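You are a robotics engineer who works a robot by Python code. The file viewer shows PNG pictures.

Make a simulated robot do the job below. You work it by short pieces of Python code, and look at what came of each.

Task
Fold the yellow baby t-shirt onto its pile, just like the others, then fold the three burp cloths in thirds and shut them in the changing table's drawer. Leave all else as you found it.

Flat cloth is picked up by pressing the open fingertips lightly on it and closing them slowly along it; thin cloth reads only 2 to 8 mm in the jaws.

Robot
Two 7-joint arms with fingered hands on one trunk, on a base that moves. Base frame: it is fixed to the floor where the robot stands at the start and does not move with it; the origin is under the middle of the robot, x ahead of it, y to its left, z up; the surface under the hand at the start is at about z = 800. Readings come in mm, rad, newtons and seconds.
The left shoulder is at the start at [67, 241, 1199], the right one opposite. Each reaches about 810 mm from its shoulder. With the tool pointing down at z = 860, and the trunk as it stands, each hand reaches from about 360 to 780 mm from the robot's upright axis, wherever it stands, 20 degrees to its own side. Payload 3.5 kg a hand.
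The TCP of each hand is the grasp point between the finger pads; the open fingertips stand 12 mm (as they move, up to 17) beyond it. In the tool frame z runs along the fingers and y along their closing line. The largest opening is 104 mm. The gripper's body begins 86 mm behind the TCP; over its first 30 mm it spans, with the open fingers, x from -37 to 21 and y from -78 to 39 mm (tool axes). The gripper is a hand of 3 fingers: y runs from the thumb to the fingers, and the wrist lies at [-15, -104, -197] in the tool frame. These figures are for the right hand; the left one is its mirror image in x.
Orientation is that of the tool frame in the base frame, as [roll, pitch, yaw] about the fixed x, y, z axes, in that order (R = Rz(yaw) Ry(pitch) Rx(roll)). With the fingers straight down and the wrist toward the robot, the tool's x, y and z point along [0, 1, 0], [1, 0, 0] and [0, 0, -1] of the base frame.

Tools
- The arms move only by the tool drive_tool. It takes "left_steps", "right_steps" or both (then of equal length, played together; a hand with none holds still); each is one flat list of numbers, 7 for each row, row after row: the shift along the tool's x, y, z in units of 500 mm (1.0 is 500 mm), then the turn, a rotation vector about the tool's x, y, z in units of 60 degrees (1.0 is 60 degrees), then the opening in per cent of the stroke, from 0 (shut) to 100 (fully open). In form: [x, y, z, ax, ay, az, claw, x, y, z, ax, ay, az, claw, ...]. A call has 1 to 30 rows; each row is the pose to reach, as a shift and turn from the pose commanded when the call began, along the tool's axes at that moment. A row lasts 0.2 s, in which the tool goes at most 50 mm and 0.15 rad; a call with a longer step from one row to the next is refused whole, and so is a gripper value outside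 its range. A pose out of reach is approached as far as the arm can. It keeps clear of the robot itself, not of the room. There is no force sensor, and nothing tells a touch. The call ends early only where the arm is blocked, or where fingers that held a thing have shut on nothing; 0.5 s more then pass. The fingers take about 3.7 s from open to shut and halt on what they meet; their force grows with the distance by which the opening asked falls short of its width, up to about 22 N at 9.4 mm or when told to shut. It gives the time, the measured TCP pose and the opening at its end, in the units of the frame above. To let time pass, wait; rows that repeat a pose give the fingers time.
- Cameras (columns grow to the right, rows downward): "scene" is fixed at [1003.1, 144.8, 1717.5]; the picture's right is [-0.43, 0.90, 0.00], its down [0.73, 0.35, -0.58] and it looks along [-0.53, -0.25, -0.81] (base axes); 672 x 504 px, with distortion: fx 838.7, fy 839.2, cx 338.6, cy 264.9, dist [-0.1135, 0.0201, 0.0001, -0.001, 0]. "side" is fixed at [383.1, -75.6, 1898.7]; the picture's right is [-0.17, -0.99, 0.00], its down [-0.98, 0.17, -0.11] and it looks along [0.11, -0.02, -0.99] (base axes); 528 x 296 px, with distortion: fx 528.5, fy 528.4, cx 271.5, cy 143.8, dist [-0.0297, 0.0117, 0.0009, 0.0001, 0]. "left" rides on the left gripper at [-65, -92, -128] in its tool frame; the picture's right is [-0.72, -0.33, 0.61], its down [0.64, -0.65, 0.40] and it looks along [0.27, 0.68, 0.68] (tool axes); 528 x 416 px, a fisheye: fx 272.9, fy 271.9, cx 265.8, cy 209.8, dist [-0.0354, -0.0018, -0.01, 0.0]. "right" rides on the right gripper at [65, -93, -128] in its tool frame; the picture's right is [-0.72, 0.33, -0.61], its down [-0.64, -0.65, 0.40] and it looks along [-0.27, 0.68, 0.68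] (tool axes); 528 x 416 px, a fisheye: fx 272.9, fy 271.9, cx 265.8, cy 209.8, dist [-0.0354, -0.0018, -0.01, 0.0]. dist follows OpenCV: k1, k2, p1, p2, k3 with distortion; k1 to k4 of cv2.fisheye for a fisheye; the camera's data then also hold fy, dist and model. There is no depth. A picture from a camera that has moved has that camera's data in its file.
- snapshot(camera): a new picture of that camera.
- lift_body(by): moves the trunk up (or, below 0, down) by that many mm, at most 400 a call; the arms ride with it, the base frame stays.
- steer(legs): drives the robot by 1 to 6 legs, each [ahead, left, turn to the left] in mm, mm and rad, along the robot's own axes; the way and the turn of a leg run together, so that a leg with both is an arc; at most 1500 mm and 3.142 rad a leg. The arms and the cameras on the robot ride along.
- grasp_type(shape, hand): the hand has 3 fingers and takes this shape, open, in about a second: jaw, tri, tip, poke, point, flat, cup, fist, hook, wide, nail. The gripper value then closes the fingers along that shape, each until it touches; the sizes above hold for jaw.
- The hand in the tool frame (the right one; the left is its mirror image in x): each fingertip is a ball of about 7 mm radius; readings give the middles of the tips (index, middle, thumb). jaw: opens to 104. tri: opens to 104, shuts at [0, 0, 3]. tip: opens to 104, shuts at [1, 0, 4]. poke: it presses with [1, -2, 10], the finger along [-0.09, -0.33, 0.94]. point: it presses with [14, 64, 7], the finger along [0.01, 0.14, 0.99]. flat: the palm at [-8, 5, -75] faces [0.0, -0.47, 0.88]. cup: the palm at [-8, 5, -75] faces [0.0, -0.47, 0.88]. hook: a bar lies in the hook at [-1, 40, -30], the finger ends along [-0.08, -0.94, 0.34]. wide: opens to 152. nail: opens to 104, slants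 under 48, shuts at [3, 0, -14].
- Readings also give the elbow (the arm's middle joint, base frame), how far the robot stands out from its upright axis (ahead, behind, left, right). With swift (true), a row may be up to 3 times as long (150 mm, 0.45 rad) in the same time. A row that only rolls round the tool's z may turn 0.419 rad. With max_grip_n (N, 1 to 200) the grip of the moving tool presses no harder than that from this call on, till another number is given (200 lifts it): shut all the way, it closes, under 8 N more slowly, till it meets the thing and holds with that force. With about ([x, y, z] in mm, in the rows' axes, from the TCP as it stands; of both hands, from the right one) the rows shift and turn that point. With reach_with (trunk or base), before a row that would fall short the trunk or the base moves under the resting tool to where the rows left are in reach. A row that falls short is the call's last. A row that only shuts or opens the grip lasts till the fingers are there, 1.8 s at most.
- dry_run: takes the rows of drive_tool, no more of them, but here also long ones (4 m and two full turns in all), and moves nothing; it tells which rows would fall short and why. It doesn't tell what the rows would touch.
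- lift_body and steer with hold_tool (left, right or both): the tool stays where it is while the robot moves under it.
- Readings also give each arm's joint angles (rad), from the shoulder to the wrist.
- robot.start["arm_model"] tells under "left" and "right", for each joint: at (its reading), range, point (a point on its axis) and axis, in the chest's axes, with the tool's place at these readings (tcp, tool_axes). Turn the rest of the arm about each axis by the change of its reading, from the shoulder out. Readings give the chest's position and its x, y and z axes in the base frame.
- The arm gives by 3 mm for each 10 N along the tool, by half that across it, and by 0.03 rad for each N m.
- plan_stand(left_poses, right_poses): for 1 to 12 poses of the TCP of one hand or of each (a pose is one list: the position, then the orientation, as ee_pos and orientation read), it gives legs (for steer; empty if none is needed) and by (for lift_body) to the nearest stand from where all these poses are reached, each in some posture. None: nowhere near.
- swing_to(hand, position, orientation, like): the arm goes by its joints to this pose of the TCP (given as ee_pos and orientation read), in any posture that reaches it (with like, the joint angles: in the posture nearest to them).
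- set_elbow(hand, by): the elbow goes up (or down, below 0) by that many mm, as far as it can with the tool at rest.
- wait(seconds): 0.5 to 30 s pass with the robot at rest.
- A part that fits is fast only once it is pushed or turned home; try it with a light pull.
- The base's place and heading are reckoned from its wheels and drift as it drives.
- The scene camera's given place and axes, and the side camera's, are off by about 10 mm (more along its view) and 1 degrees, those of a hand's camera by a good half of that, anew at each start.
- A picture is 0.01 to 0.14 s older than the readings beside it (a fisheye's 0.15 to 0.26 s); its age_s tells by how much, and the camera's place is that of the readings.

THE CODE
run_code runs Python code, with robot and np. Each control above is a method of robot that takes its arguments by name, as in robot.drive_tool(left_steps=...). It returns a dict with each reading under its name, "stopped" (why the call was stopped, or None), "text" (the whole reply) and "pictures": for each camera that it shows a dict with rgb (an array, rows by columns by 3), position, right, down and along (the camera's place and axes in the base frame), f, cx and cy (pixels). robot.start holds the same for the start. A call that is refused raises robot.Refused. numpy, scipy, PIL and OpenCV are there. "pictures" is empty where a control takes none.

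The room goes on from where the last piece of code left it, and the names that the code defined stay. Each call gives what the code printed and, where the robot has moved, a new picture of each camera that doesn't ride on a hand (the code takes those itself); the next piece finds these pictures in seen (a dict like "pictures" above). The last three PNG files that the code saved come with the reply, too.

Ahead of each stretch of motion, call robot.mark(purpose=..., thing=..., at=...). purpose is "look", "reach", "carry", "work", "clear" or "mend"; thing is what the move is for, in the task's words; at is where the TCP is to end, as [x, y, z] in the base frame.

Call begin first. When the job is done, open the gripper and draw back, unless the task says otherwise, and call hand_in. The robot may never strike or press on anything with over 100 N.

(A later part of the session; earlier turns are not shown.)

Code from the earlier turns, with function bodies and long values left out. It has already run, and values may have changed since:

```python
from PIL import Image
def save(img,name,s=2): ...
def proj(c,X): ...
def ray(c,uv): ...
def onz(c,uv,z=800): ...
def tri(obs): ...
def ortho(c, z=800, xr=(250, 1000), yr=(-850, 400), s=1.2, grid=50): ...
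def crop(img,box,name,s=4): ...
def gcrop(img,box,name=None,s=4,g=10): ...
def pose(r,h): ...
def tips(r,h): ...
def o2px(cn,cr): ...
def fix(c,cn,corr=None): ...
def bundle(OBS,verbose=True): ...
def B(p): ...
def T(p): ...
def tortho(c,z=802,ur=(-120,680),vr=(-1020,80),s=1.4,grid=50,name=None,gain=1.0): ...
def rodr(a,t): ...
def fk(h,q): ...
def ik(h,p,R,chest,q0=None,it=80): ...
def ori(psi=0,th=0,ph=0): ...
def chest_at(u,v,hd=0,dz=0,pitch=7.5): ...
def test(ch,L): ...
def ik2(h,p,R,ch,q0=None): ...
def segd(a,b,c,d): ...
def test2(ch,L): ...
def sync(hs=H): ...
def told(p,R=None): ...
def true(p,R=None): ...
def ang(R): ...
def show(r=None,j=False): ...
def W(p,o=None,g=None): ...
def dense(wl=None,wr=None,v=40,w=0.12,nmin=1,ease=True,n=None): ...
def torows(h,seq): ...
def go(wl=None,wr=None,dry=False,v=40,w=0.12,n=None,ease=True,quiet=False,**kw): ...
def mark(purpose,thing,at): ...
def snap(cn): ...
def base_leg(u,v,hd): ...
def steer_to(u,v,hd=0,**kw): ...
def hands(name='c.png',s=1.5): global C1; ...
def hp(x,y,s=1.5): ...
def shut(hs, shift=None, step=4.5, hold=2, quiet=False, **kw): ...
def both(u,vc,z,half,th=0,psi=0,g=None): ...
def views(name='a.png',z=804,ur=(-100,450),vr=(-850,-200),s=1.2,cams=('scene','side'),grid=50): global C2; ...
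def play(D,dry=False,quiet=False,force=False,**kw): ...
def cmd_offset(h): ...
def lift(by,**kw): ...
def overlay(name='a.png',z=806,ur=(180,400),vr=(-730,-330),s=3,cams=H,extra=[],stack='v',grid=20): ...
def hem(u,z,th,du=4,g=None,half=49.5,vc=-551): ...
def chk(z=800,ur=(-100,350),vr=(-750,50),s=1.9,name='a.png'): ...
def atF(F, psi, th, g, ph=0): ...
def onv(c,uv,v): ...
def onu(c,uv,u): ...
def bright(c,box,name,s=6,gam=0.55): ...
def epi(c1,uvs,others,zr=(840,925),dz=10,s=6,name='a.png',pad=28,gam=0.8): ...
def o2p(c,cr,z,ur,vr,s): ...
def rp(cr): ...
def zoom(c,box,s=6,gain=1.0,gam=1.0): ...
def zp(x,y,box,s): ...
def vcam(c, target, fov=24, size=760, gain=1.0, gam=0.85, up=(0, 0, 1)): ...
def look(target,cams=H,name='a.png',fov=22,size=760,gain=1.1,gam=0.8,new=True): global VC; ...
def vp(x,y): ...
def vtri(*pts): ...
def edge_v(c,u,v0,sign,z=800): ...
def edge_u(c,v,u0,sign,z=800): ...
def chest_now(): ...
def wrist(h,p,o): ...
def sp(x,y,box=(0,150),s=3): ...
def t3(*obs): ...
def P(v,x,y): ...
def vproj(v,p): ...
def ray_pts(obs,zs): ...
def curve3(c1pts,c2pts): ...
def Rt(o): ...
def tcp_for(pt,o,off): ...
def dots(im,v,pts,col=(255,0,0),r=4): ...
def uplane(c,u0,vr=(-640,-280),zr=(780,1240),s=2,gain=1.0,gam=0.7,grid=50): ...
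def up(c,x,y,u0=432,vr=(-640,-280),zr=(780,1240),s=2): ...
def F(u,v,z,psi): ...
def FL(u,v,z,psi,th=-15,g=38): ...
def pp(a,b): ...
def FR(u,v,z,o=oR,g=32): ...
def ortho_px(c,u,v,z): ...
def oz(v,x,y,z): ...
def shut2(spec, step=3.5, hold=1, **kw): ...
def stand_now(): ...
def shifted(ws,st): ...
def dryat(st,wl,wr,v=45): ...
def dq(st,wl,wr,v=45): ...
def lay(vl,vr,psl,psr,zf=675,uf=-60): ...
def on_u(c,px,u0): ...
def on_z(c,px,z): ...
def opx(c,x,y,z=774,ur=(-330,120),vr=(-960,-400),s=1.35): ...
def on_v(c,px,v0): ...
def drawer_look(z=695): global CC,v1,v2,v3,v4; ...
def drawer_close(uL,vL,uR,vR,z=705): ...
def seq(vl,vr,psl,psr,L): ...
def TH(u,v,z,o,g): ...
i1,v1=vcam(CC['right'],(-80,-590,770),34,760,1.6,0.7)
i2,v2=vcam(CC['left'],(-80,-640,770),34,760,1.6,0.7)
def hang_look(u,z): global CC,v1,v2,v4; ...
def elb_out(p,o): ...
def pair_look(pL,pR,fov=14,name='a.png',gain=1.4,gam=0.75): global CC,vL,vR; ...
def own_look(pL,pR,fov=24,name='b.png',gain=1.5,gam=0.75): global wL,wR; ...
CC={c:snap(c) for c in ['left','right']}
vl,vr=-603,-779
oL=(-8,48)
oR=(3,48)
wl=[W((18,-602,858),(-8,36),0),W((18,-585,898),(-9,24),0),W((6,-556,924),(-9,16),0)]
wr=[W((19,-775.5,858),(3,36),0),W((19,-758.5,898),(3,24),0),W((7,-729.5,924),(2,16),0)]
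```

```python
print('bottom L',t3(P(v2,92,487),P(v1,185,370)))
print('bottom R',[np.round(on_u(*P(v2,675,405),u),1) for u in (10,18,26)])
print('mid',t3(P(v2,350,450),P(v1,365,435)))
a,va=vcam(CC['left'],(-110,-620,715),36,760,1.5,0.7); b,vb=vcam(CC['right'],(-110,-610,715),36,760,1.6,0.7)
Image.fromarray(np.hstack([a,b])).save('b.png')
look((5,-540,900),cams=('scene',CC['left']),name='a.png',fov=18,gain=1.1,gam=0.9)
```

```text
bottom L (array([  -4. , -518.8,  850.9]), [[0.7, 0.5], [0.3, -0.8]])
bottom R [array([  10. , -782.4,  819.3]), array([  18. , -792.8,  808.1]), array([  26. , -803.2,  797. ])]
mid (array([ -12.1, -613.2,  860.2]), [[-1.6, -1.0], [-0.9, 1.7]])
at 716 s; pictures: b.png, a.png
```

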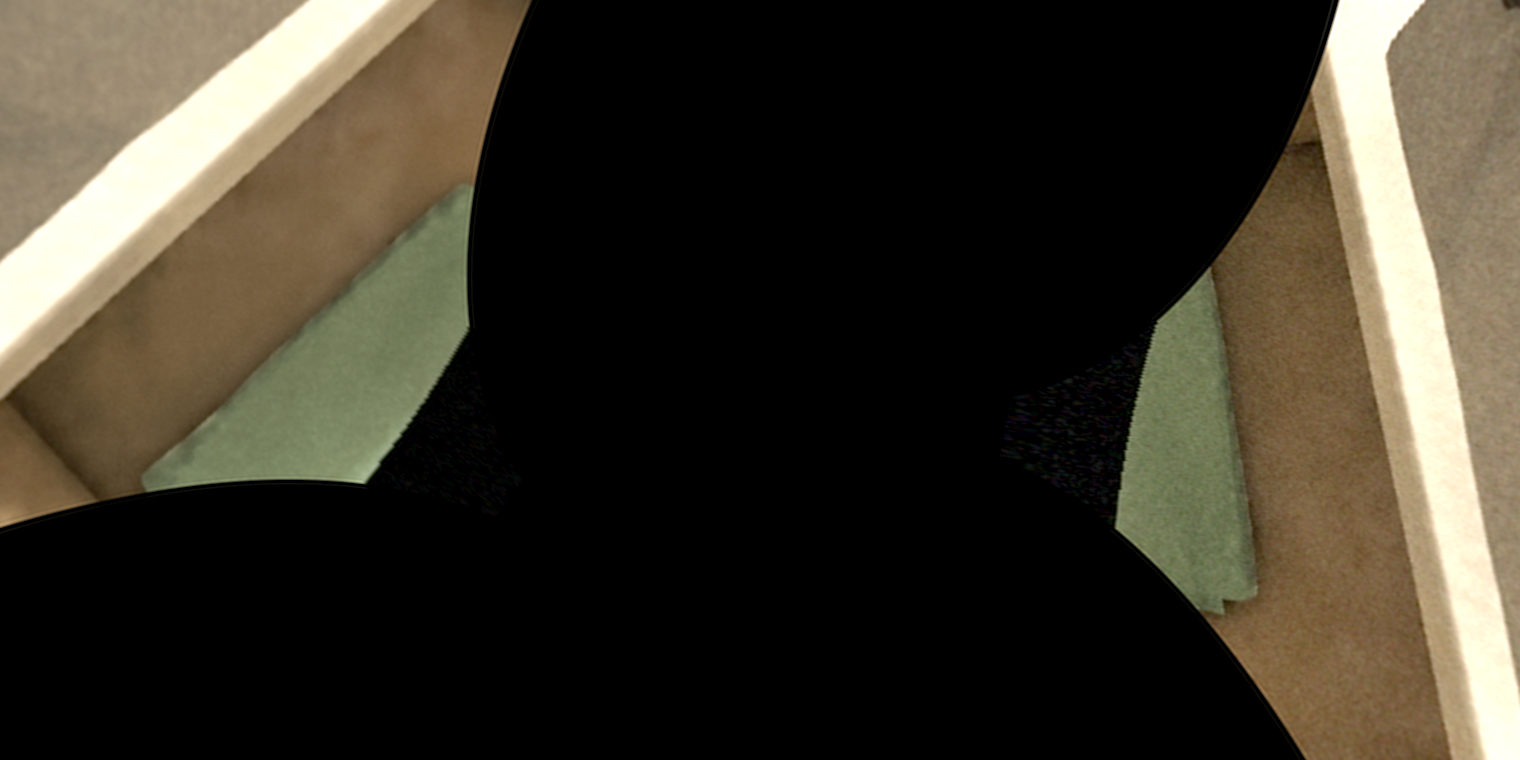

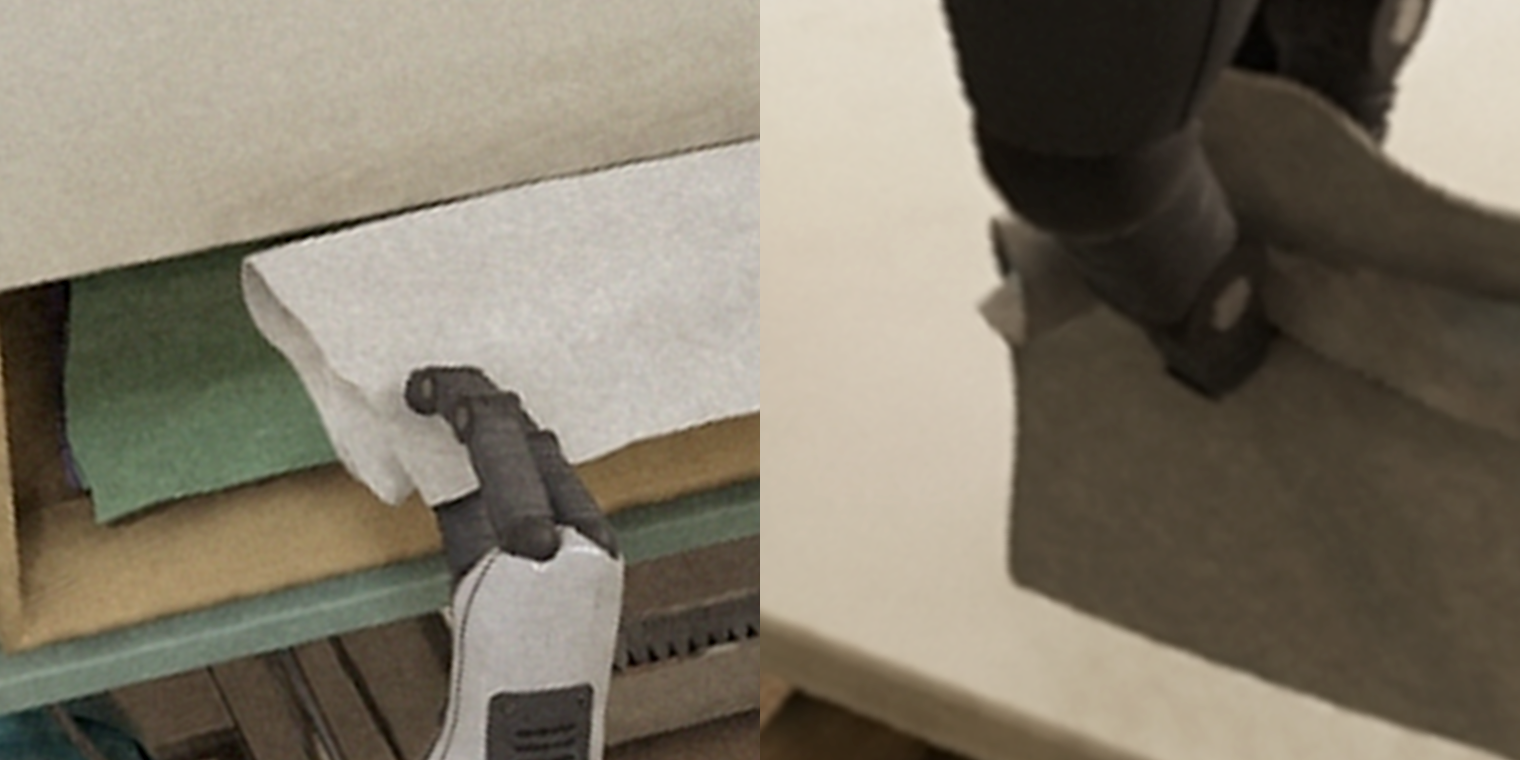

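```python
wl=[W((-26,-532,912),(-9,16),0),W((-46,-524,872),(-9,17),0),W((-48,-524,818),(-9,18),0)]
wr=[W((-26,-705.5,912),(2,16),0),W((-47,-697.5,872),(2,17),0),W((-50,-697.5,820),(2,18),0)]
print([elb_out(w[0],w[1]) for w in wr]); print(dq(stand_now(),wl,wr))
go(wl,wr,v=[16,16,12])
hang_look(-55,760)
```

```text
[array([-287., -978., 1129.]), array([-293., -974., 1101.]), array([-298., -965., 1073.])]
OK
t 718.3 stopped None base [-67.3, -228.9, 0.135] chest [-15.7, -220.5, 1191.0]
  left [ -47.5 -523.7  817. ] [-9.  17.9  0.1] open 0.0 err [ 0.5  0.3 -1. ] tipz [813.8 813.4 810.8] elb [-195. -204.  968.]
  right [ -49.8 -697.2  819.3] [ 2.  17.7  0.3] open 0.0 err [ 0.2  0.3 -0.7] tipz [815.8 816.2 811.9] elb [-277. -964. 1092.]
at 718 s; pictures: scene, side, a.png, b.png
```

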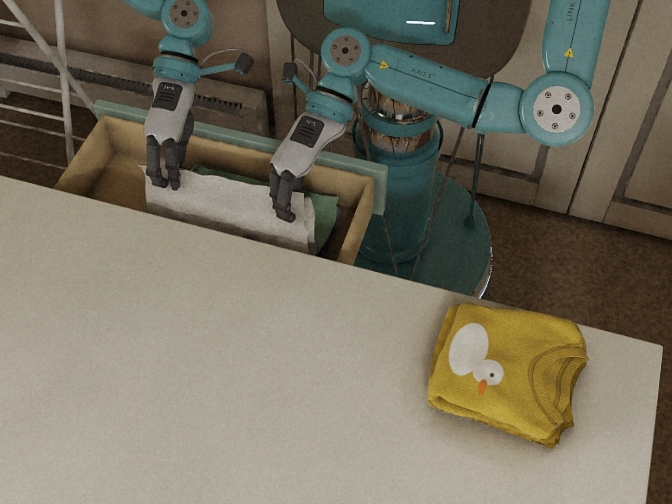

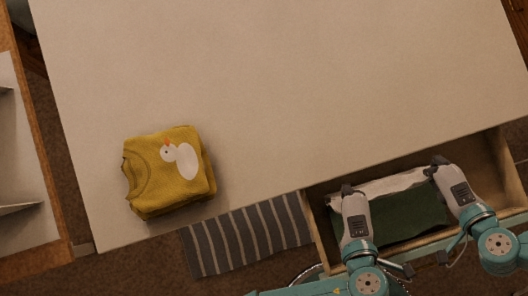

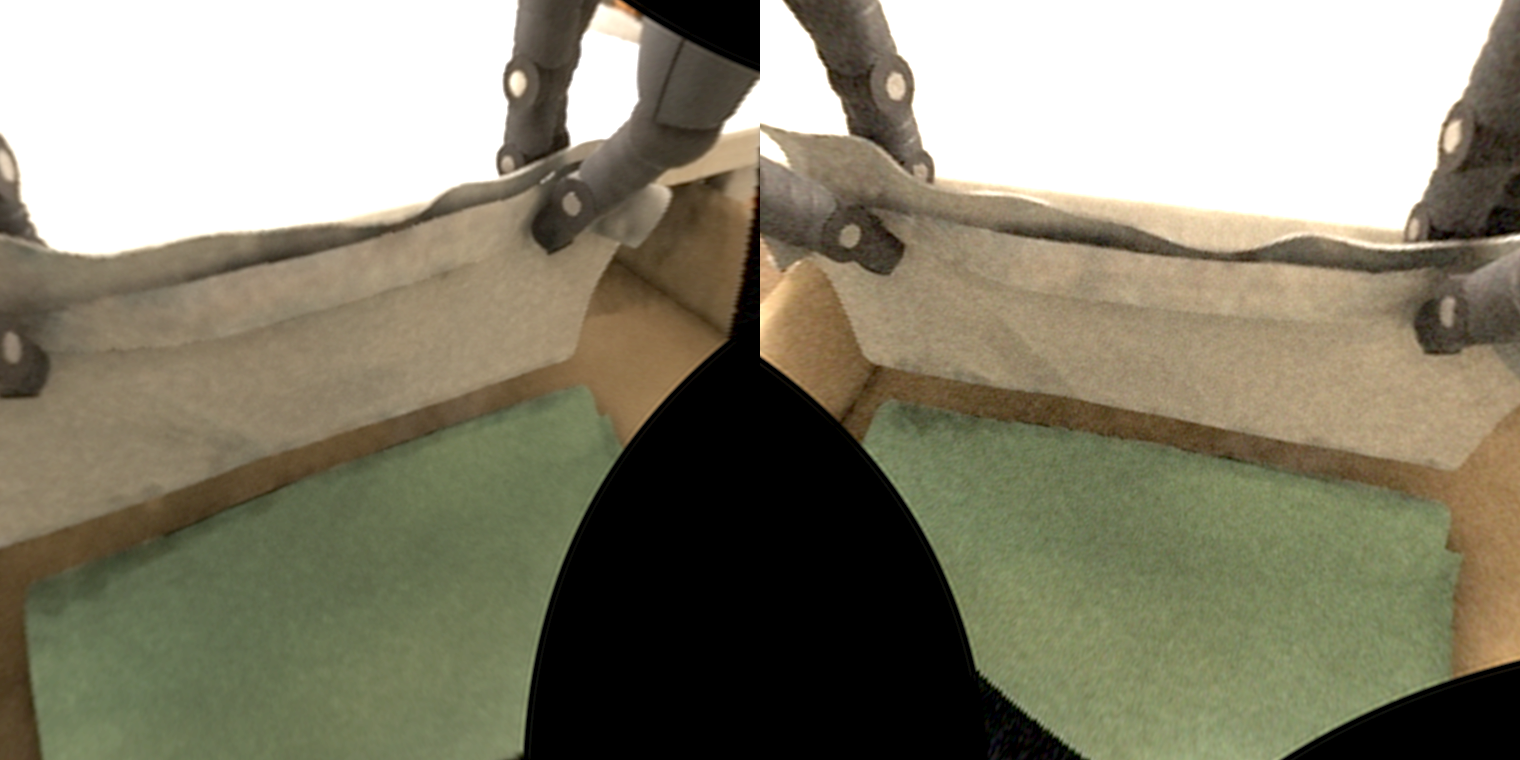

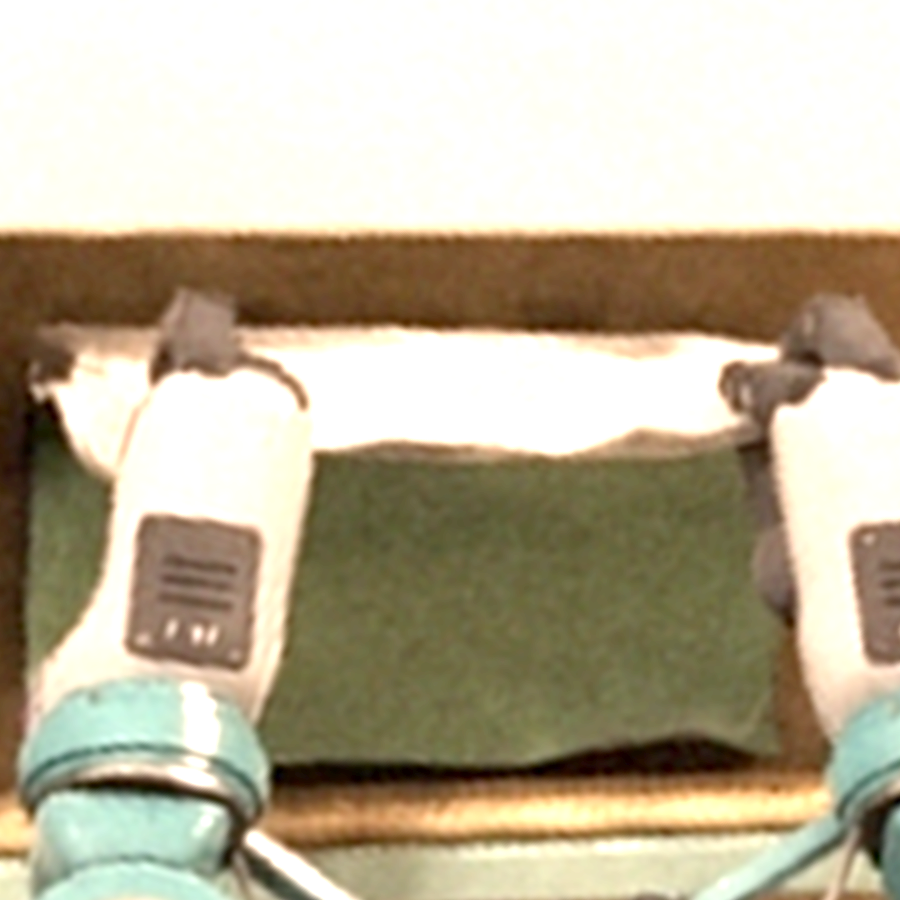

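```python
print('grey R',t3(P(v2,572,358),P(v1,695,468)))
print('grey L',[np.round(on_v(*P(v1,112,362),v),1) for v in (-484,-488)])
print('green far L',t3(P(v2,30,585),P(v1,125,403)),'R',t3(P(v2,585,386),P(v1,685,504)))
a,va=vcam(CC['left'],(-140,-640,715),36,760,1.5,0.7); b,vb=vcam(CC['right'],(-140,-600,715),36,760,1.6,0.7)
Image.fromarray(np.hstack([a,b])).save('b.png')
```

```text
grey R (array([ -48.2, -742.4,  723.8]), [[-0.9, -0.5], [-0.4, 1.0]])
grey L [array([ -49.9, -484. ,  735. ]), array([ -53.3, -488. ,  739.8])]
green far L (array([ -58.6, -487.4,  717. ]), [[0.9, 0.6], [0.4, -0.9]]) R (array([ -64.6, -737.5,  720.7]), [[-1.2, -0.7], [-0.5, 1.5]])
at 718 s; pictures: b.png
```

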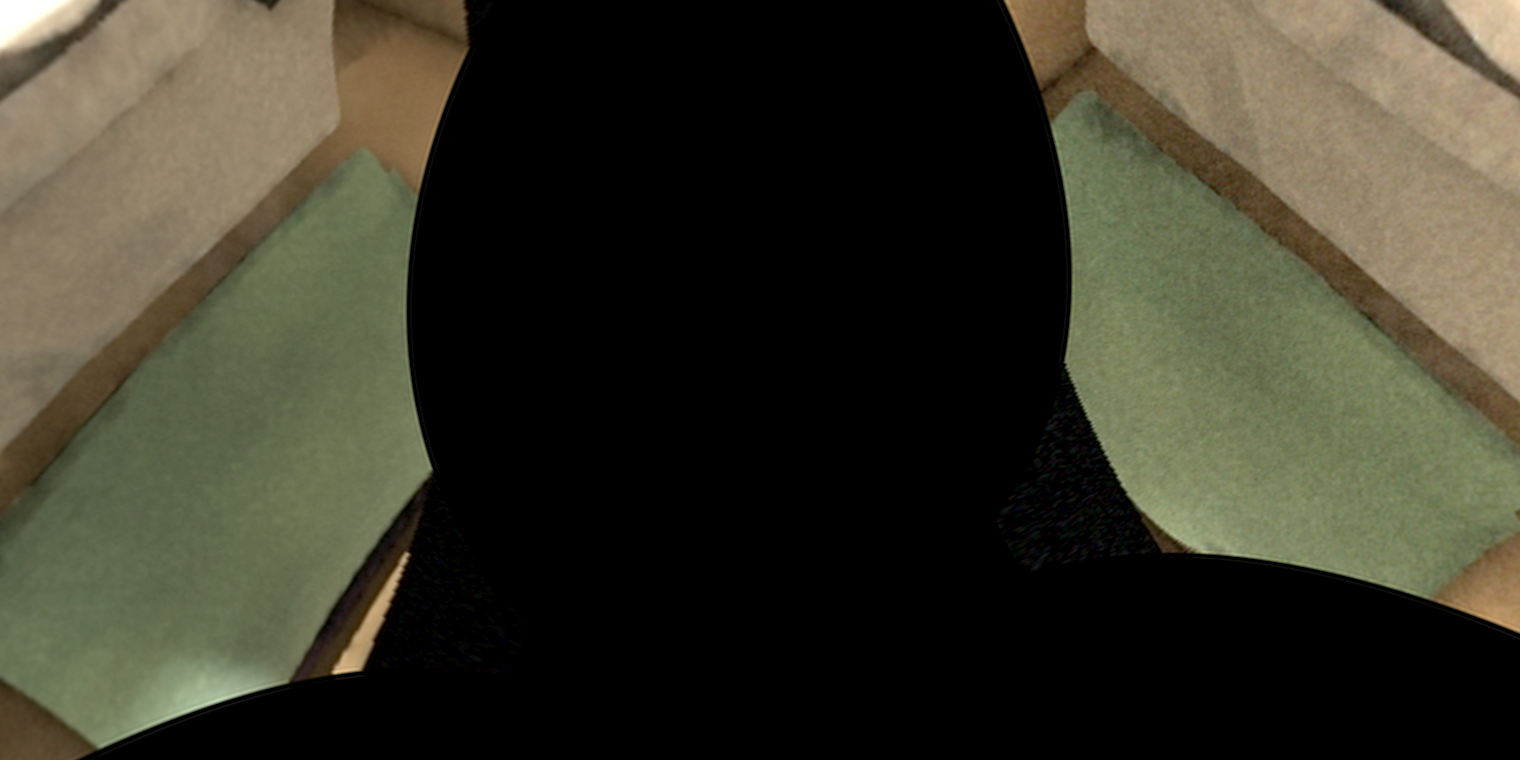

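```python
Lp=[(-52,799,18),(-80,793,15),(-108,778,10),(-128,756,3),(-137,735,-3)]
Rp=[(-56,806,18),(-85,800,15),(-113,783,10),(-131,759,3),(-138,735,-3)]
wl=[W((u,-524,z),(-9,t),0) for u,z,t in Lp]; wr=[W((u,-697.5,z),(2,t),0) for u,z,t in Rp]
print(dq(stand_now(),wl,wr))
mark('carry','grey burp cloth',wr[-1][0])
go(wl,wr,v=[8,11,12,11,8])
drawer_close(-138,-524,-138,-697,z=735)
```

```text
OK
t 722.0 stopped None base [-67.3, -228.9, 0.135] chest [-15.8, -220.5, 1190.6]
  left [-136.5 -523.8  735.1] [-9.1 -3.  -0.2] open 0.0 err [0.5 0.2 0.1] tipz [730.4 729.7 731.6] elb [-226. -214.  942.]
  right [-137.7 -697.2  734.4] [ 2.2 -2.7 -0.1] open 0.0 err [ 0.3  0.3 -0.6] tipz [729.4 730.5 731.7] elb [-275. -955. 1074.]
at 722 s; pictures: scene, side, c.png, a.png, b.png
```

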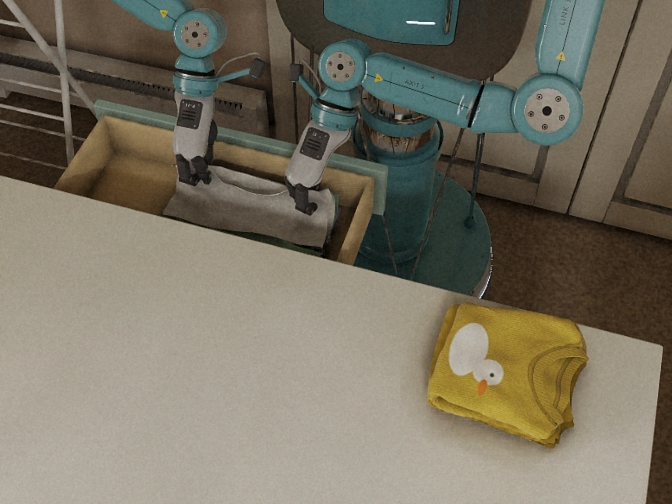

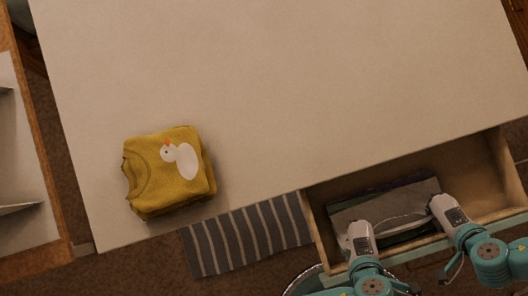

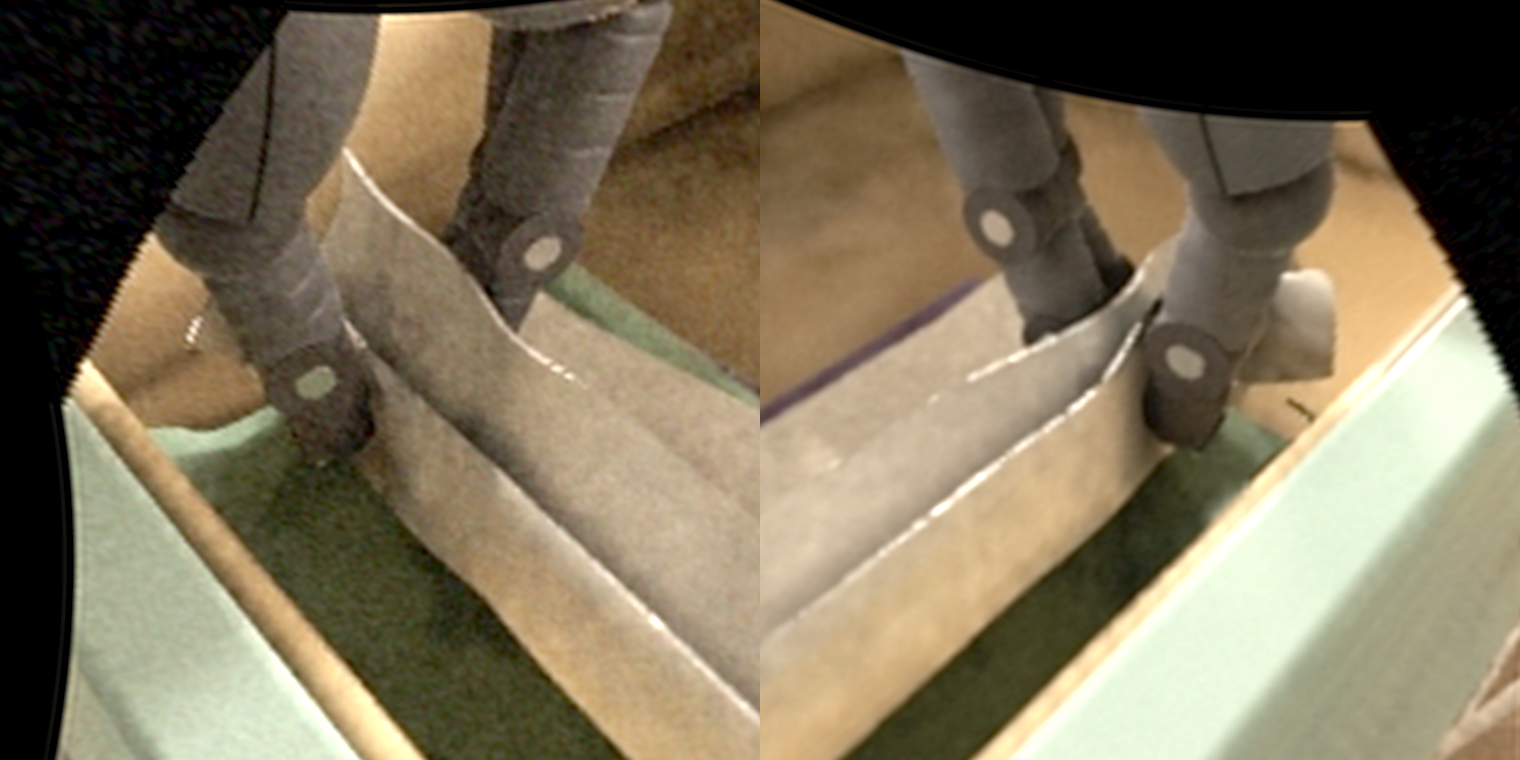

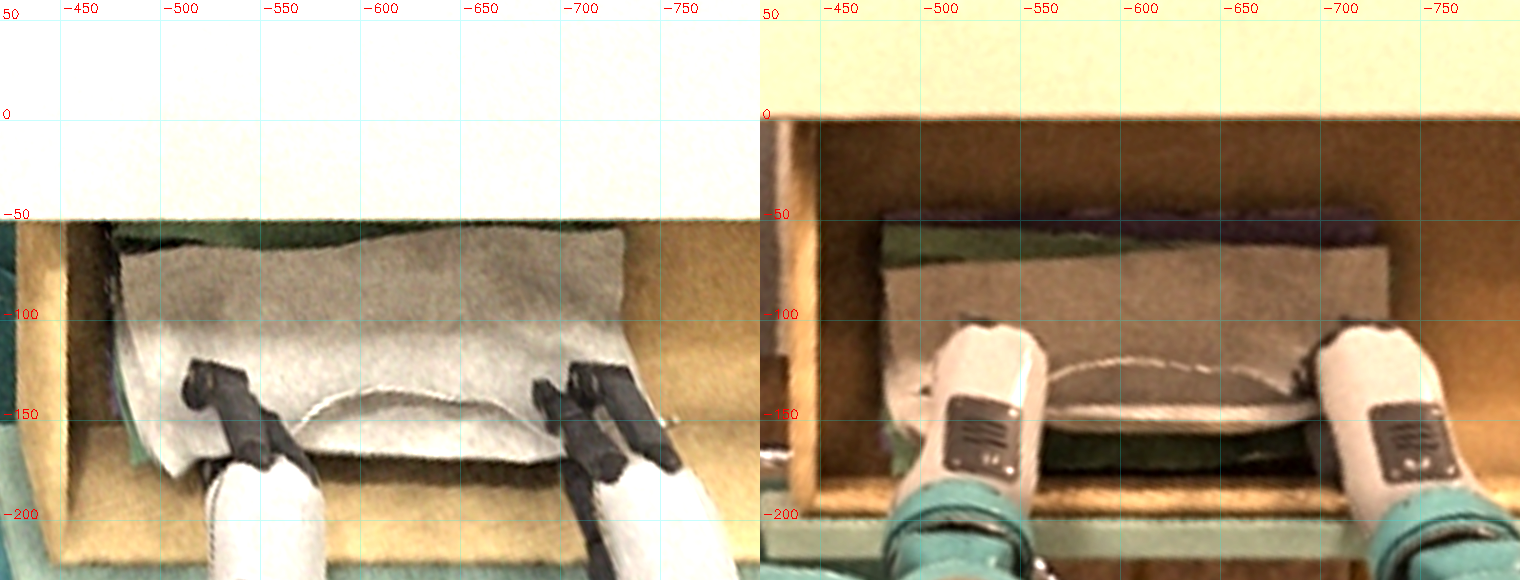

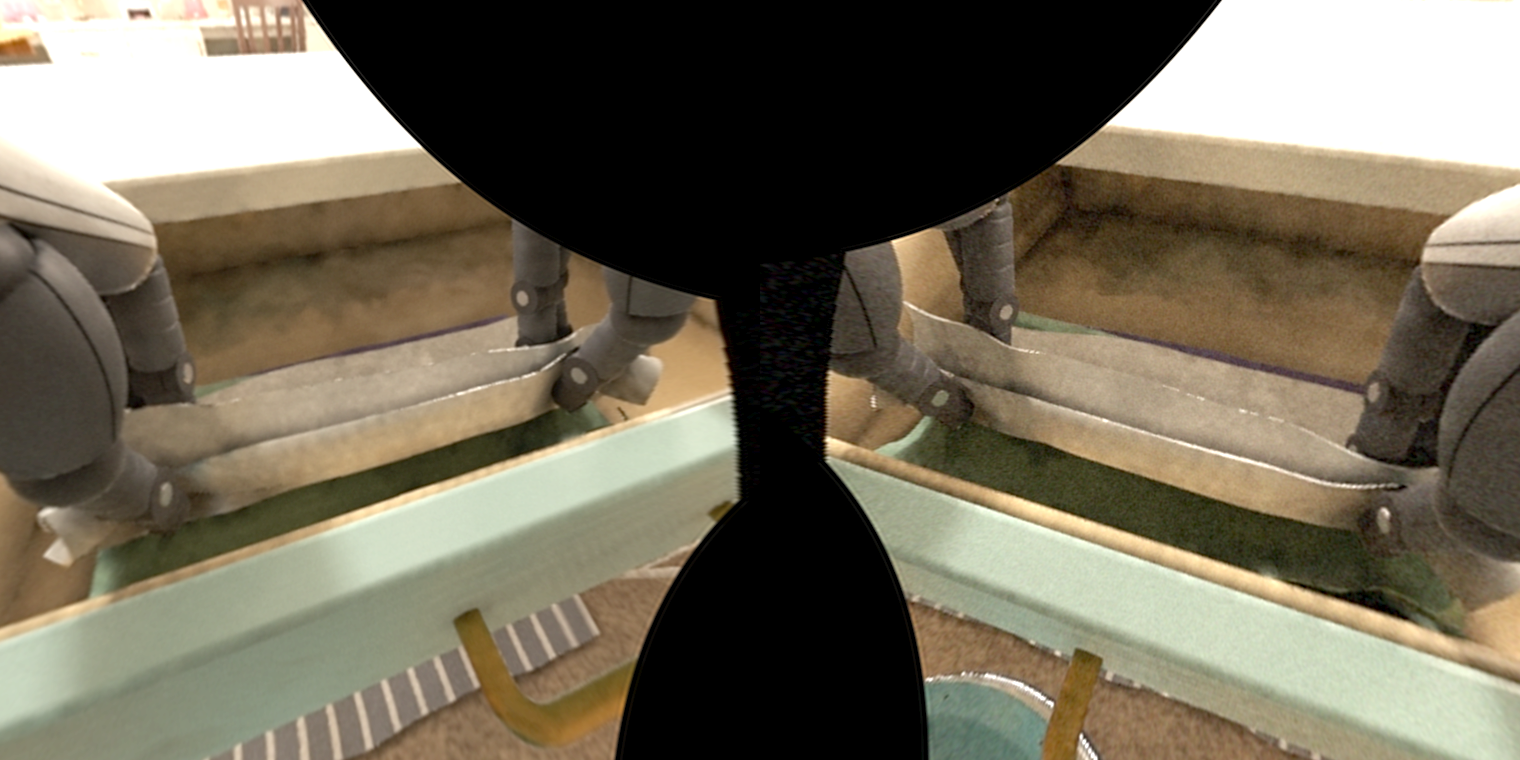

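```python
C2={c:snap(c) for c in ('scene','side')}
i1,vs=vcam(C2['side'],(-110,-615,720),7.5,900,2.6,0.75,up=(1,0,0)); Image.fromarray(i1).save('a.png')
i2,vc_=vcam(C2['scene'],(-110,-615,720),7.5,900,2.4,0.75); Image.fromarray(i2).save('b.png')
a,va=vcam(CC['left'],(-80,-680,715),18,760,1.6,0.7); b,vb=vcam(CC['right'],(-80,-560,715),22,760,1.7,0.7)
Image.fromarray(np.hstack([a,b])).save('c.png')
print(T(C2['side']['position']),T(C2['scene']['position']),T(CC['left']['position']),T(CC['right']['position']))
```

```text
[  -7.44612755 -377.97798512 1895.20450504] [ 627.6380666  -238.29030301 1711.52066125] [-237.07456731 -572.81171729  864.54489884] [-221.70878257 -632.13612642  870.14039476]
at 722 s; pictures: a.png, b.png, c.png
```

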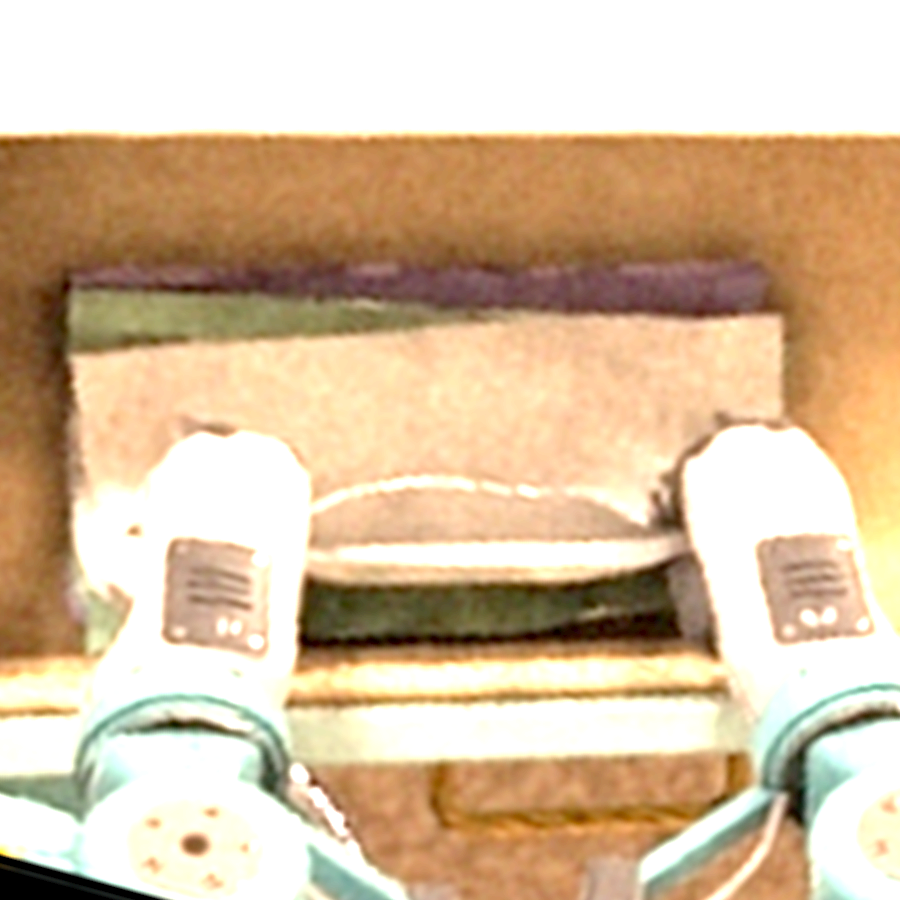

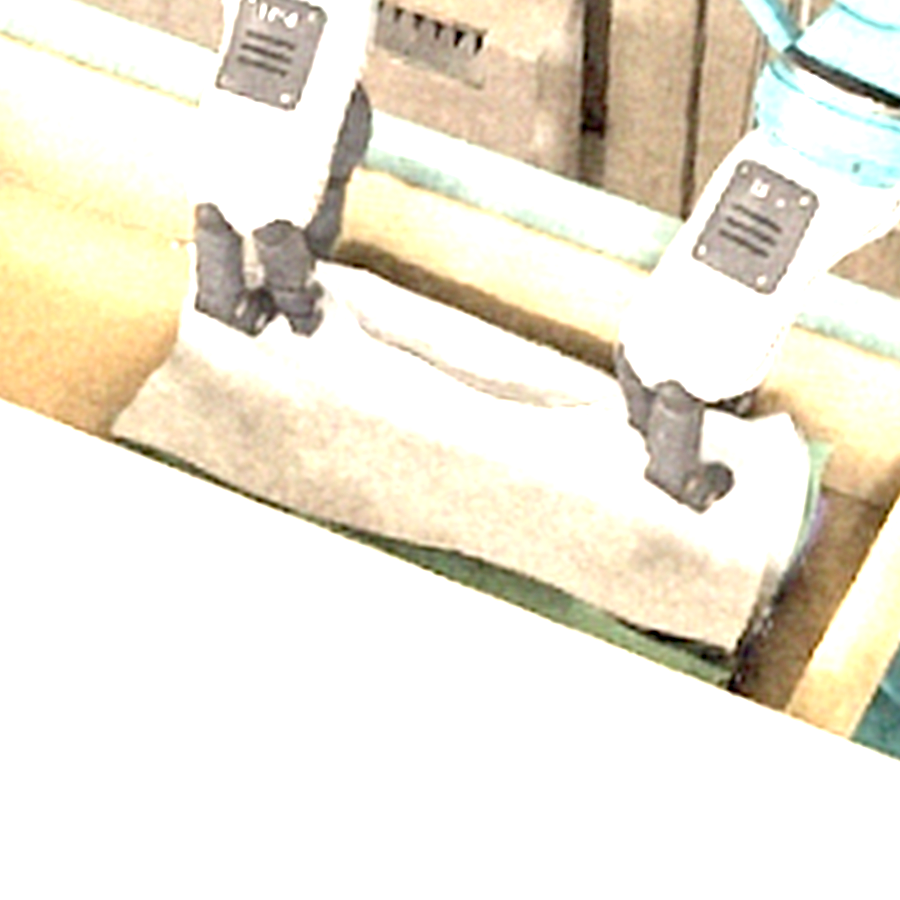

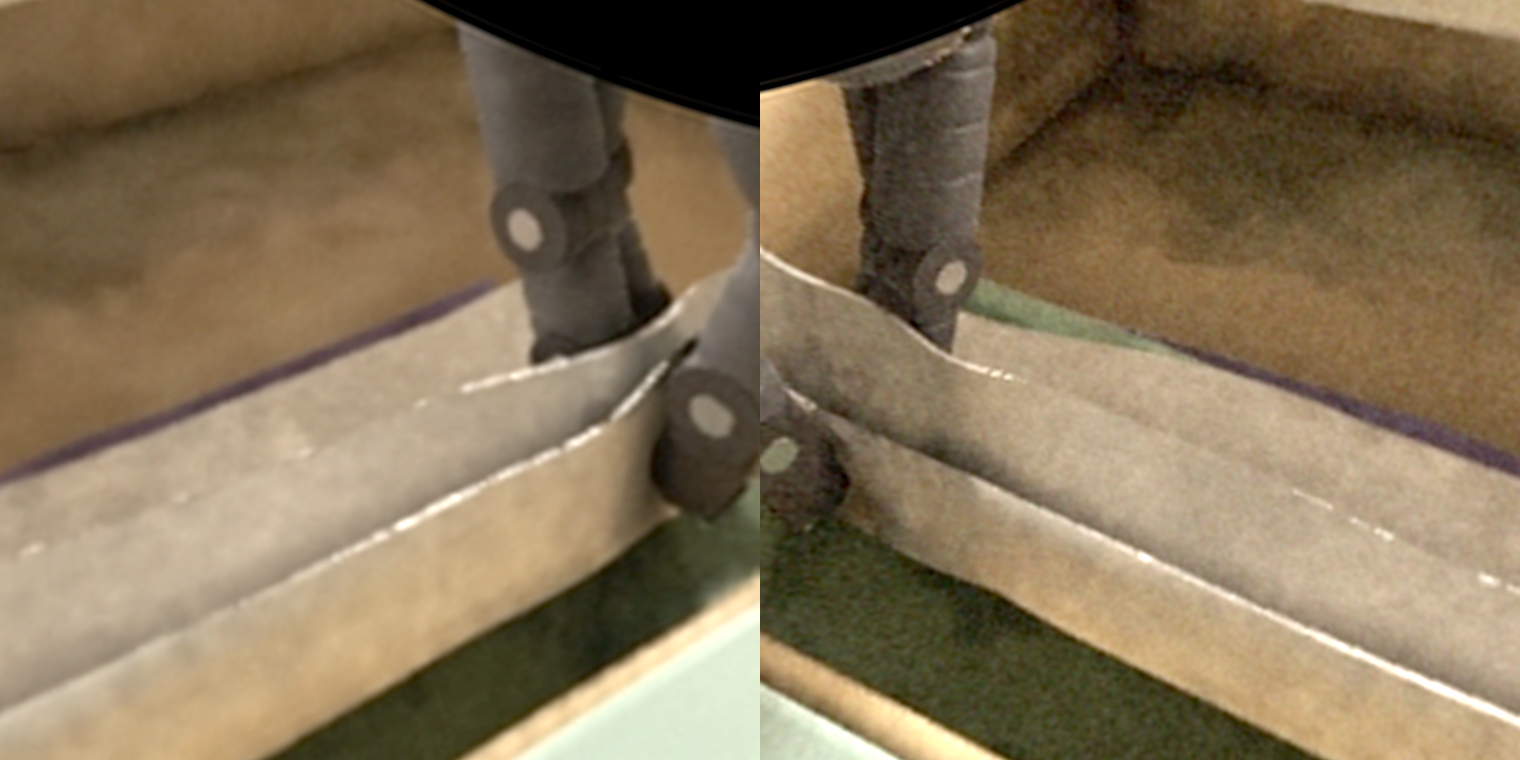

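```python
Lp=[(-126,762,4),(-98,795,13),(-58,814,19),(-30,810,22),(-30,799,22),(-56,793,21),(-83,778,18),(-102,757,14),(-111,738,10)]
Rp=[(-128,766,4),(-102,803,13),(-64,825,19),(-36,819,22),(-37,807,22),(-65,800,21),(-92,783,18),(-110,760,14),(-118,738,10)]
wl=[W((u,-523,z),(-9,t),0) for u,z,t in Lp]; wr=[W((u,-698,z),(2,t),0) for u,z,t in Rp]
print(dq(stand_now(),wl,wr))
mark('mend','grey burp cloth',wr[-1][0])
go(wl,wr,v=[12,14,13,9,6,10,12,11,8])
drawer_close(-112,-524,-118,-697,z=735)
```

```text
OK
t 727.7 stopped None base [-67.3, -228.9, 0.135] chest [-15.6, -220.5, 1190.5]
  left [-110.2 -522.9  737.2] [-9.   9.9 -0. ] open 0.0 err [ 0.8  0.1 -0.8] tipz [733.4 732.8 731.3] elb [-230. -208.  939.]
  right [-118.3 -697.7  737.4] [ 2.  10.1  0. ] open 0.0 err [-0.3  0.3 -0.6] tipz [733.3 734.5 732. ] elb [-288. -954. 1059.]
at 728 s; pictures: scene, side, c.png, a.png, b.png
```

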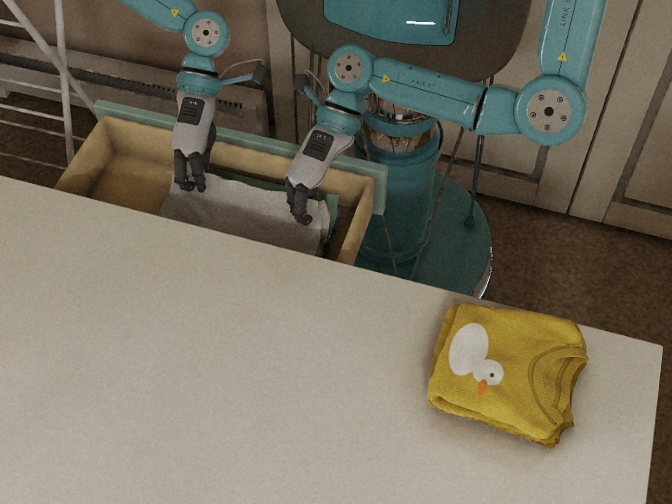

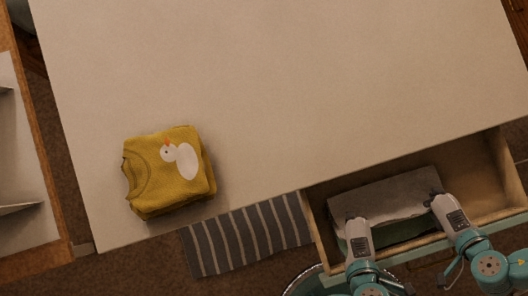

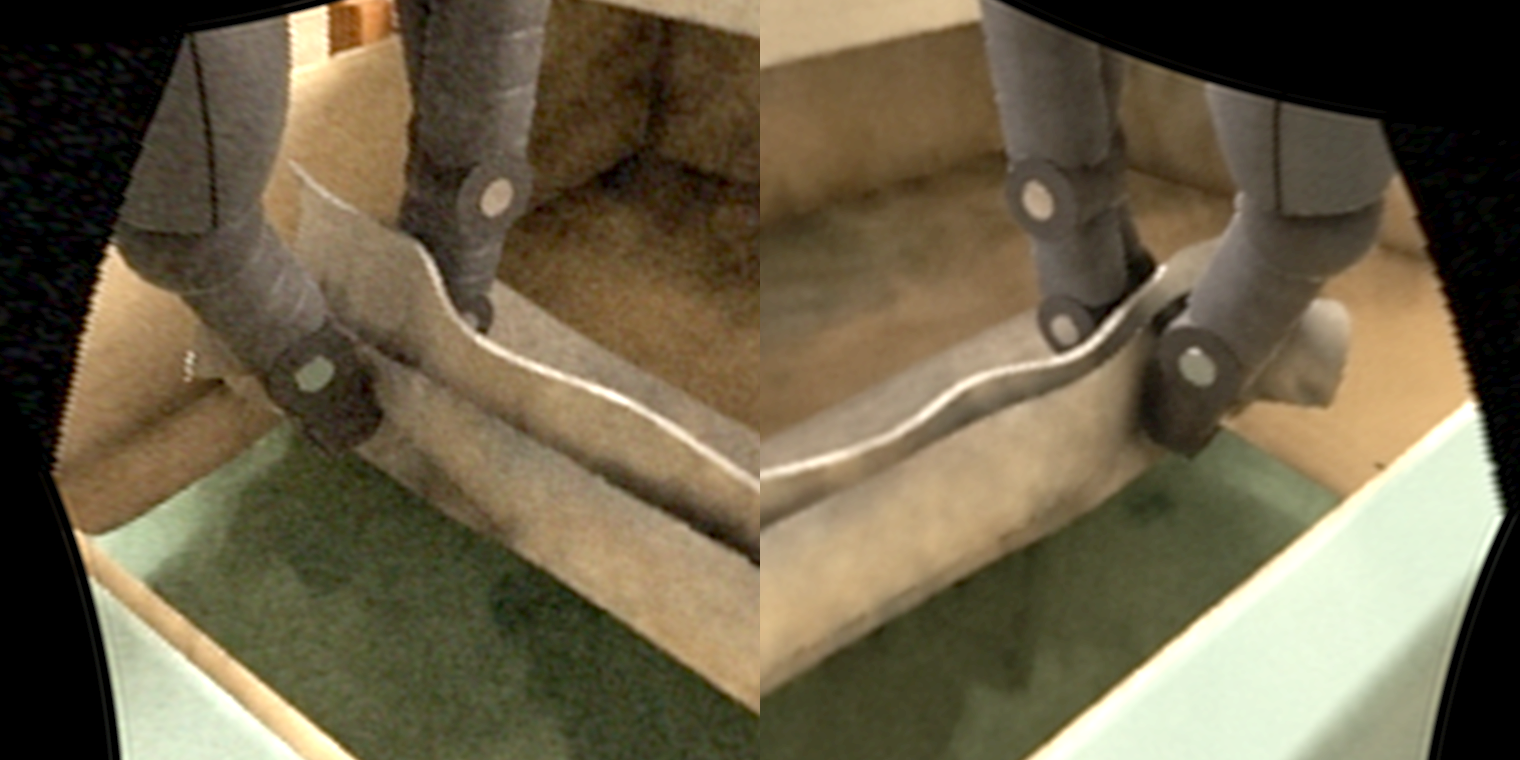

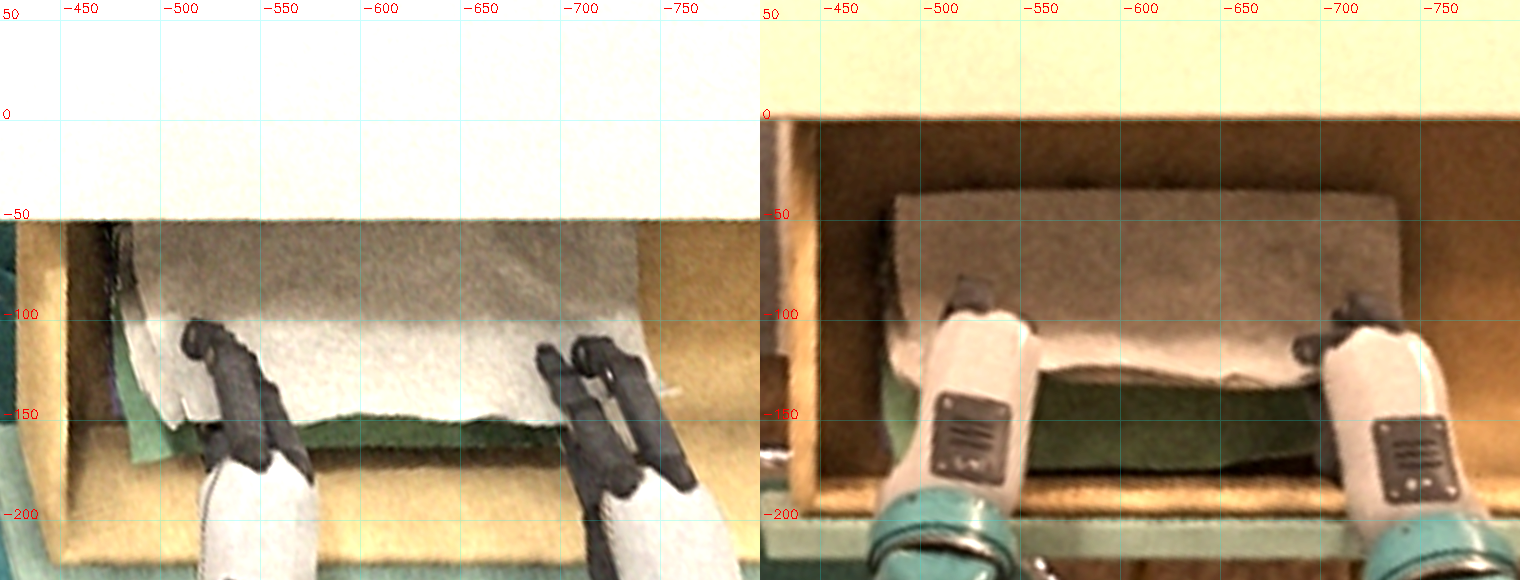

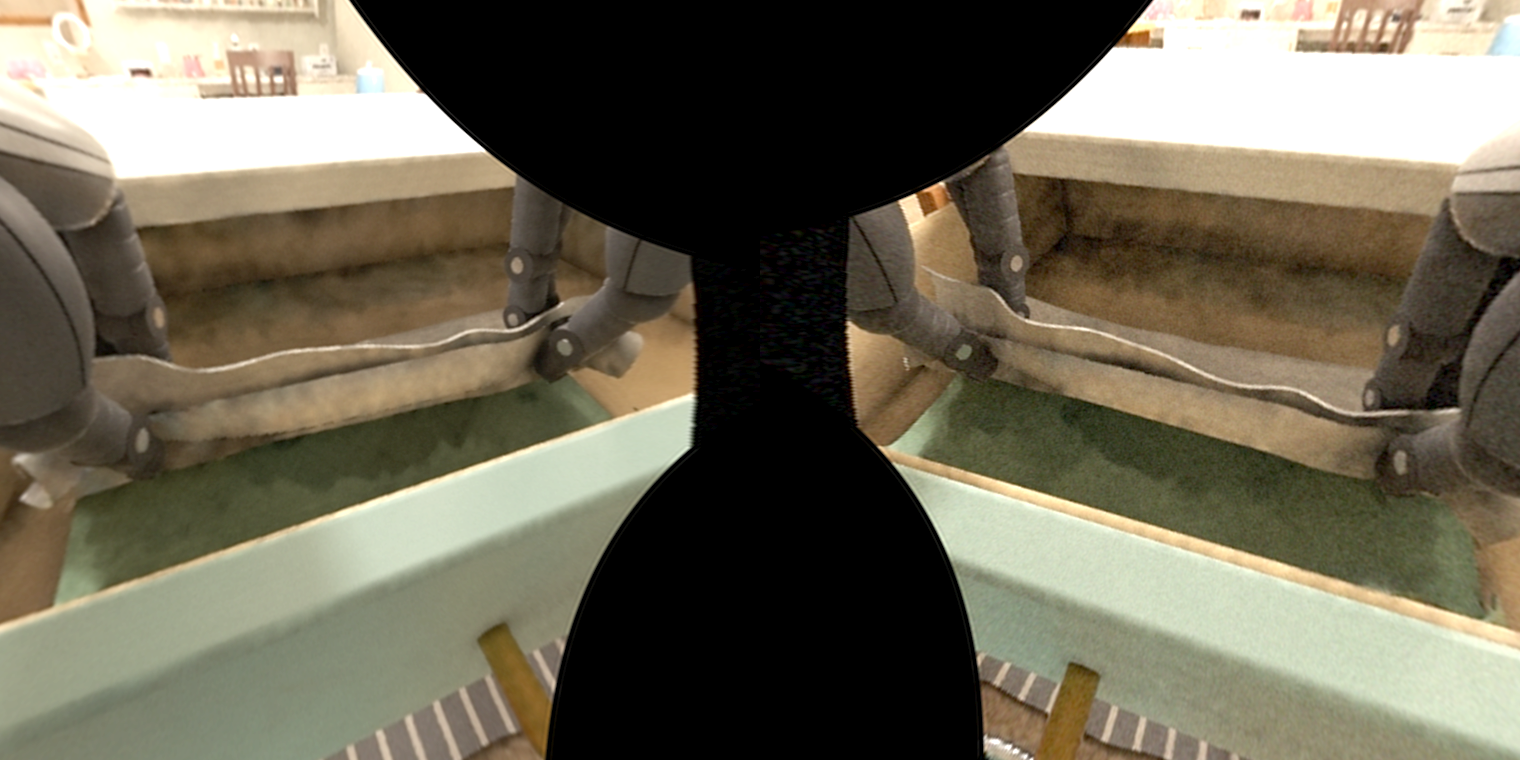

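```python
mark('clear','grey burp cloth',(-134,-698,768))
go([W((-112,-523,738),(-9,10),13)],[W((-119,-698,738),(2,10),13)],n=1,quiet=True)
go([W((-123,-523,741),(-9,3),29),W((-133,-523,750),(-9,-5),47),W((-134,-523,770),(-9,-8),50)],
   [W((-127,-698,741),(2,3),29),W((-134,-698,750),(2,-5),47),W((-135,-698,770),(2,-8),50)],v=[4,4,7])
drawer_close(-140,-524,-140,-697,z=735)
```

```text
t 731.1 stopped None base [-67.3, -228.9, 0.135] chest [-15.8, -220.5, 1191.0]
  left [-133.7 -523.   769.4] [-9.1 -8.  -0. ] open 49.2 err [ 0.3  0.  -0.6] tipz [761.1 760.6 771.3] elb [-214. -218.  951.]
  right [-135.4 -697.7  769.2] [ 2.  -8.1  0.2] open 48.3 err [-0.4  0.3 -0.8] tipz [760.6 761.2 771.3] elb [-272. -962. 1097.]
at 731 s; pictures: scene, side, c.png, a.png, b.png
```

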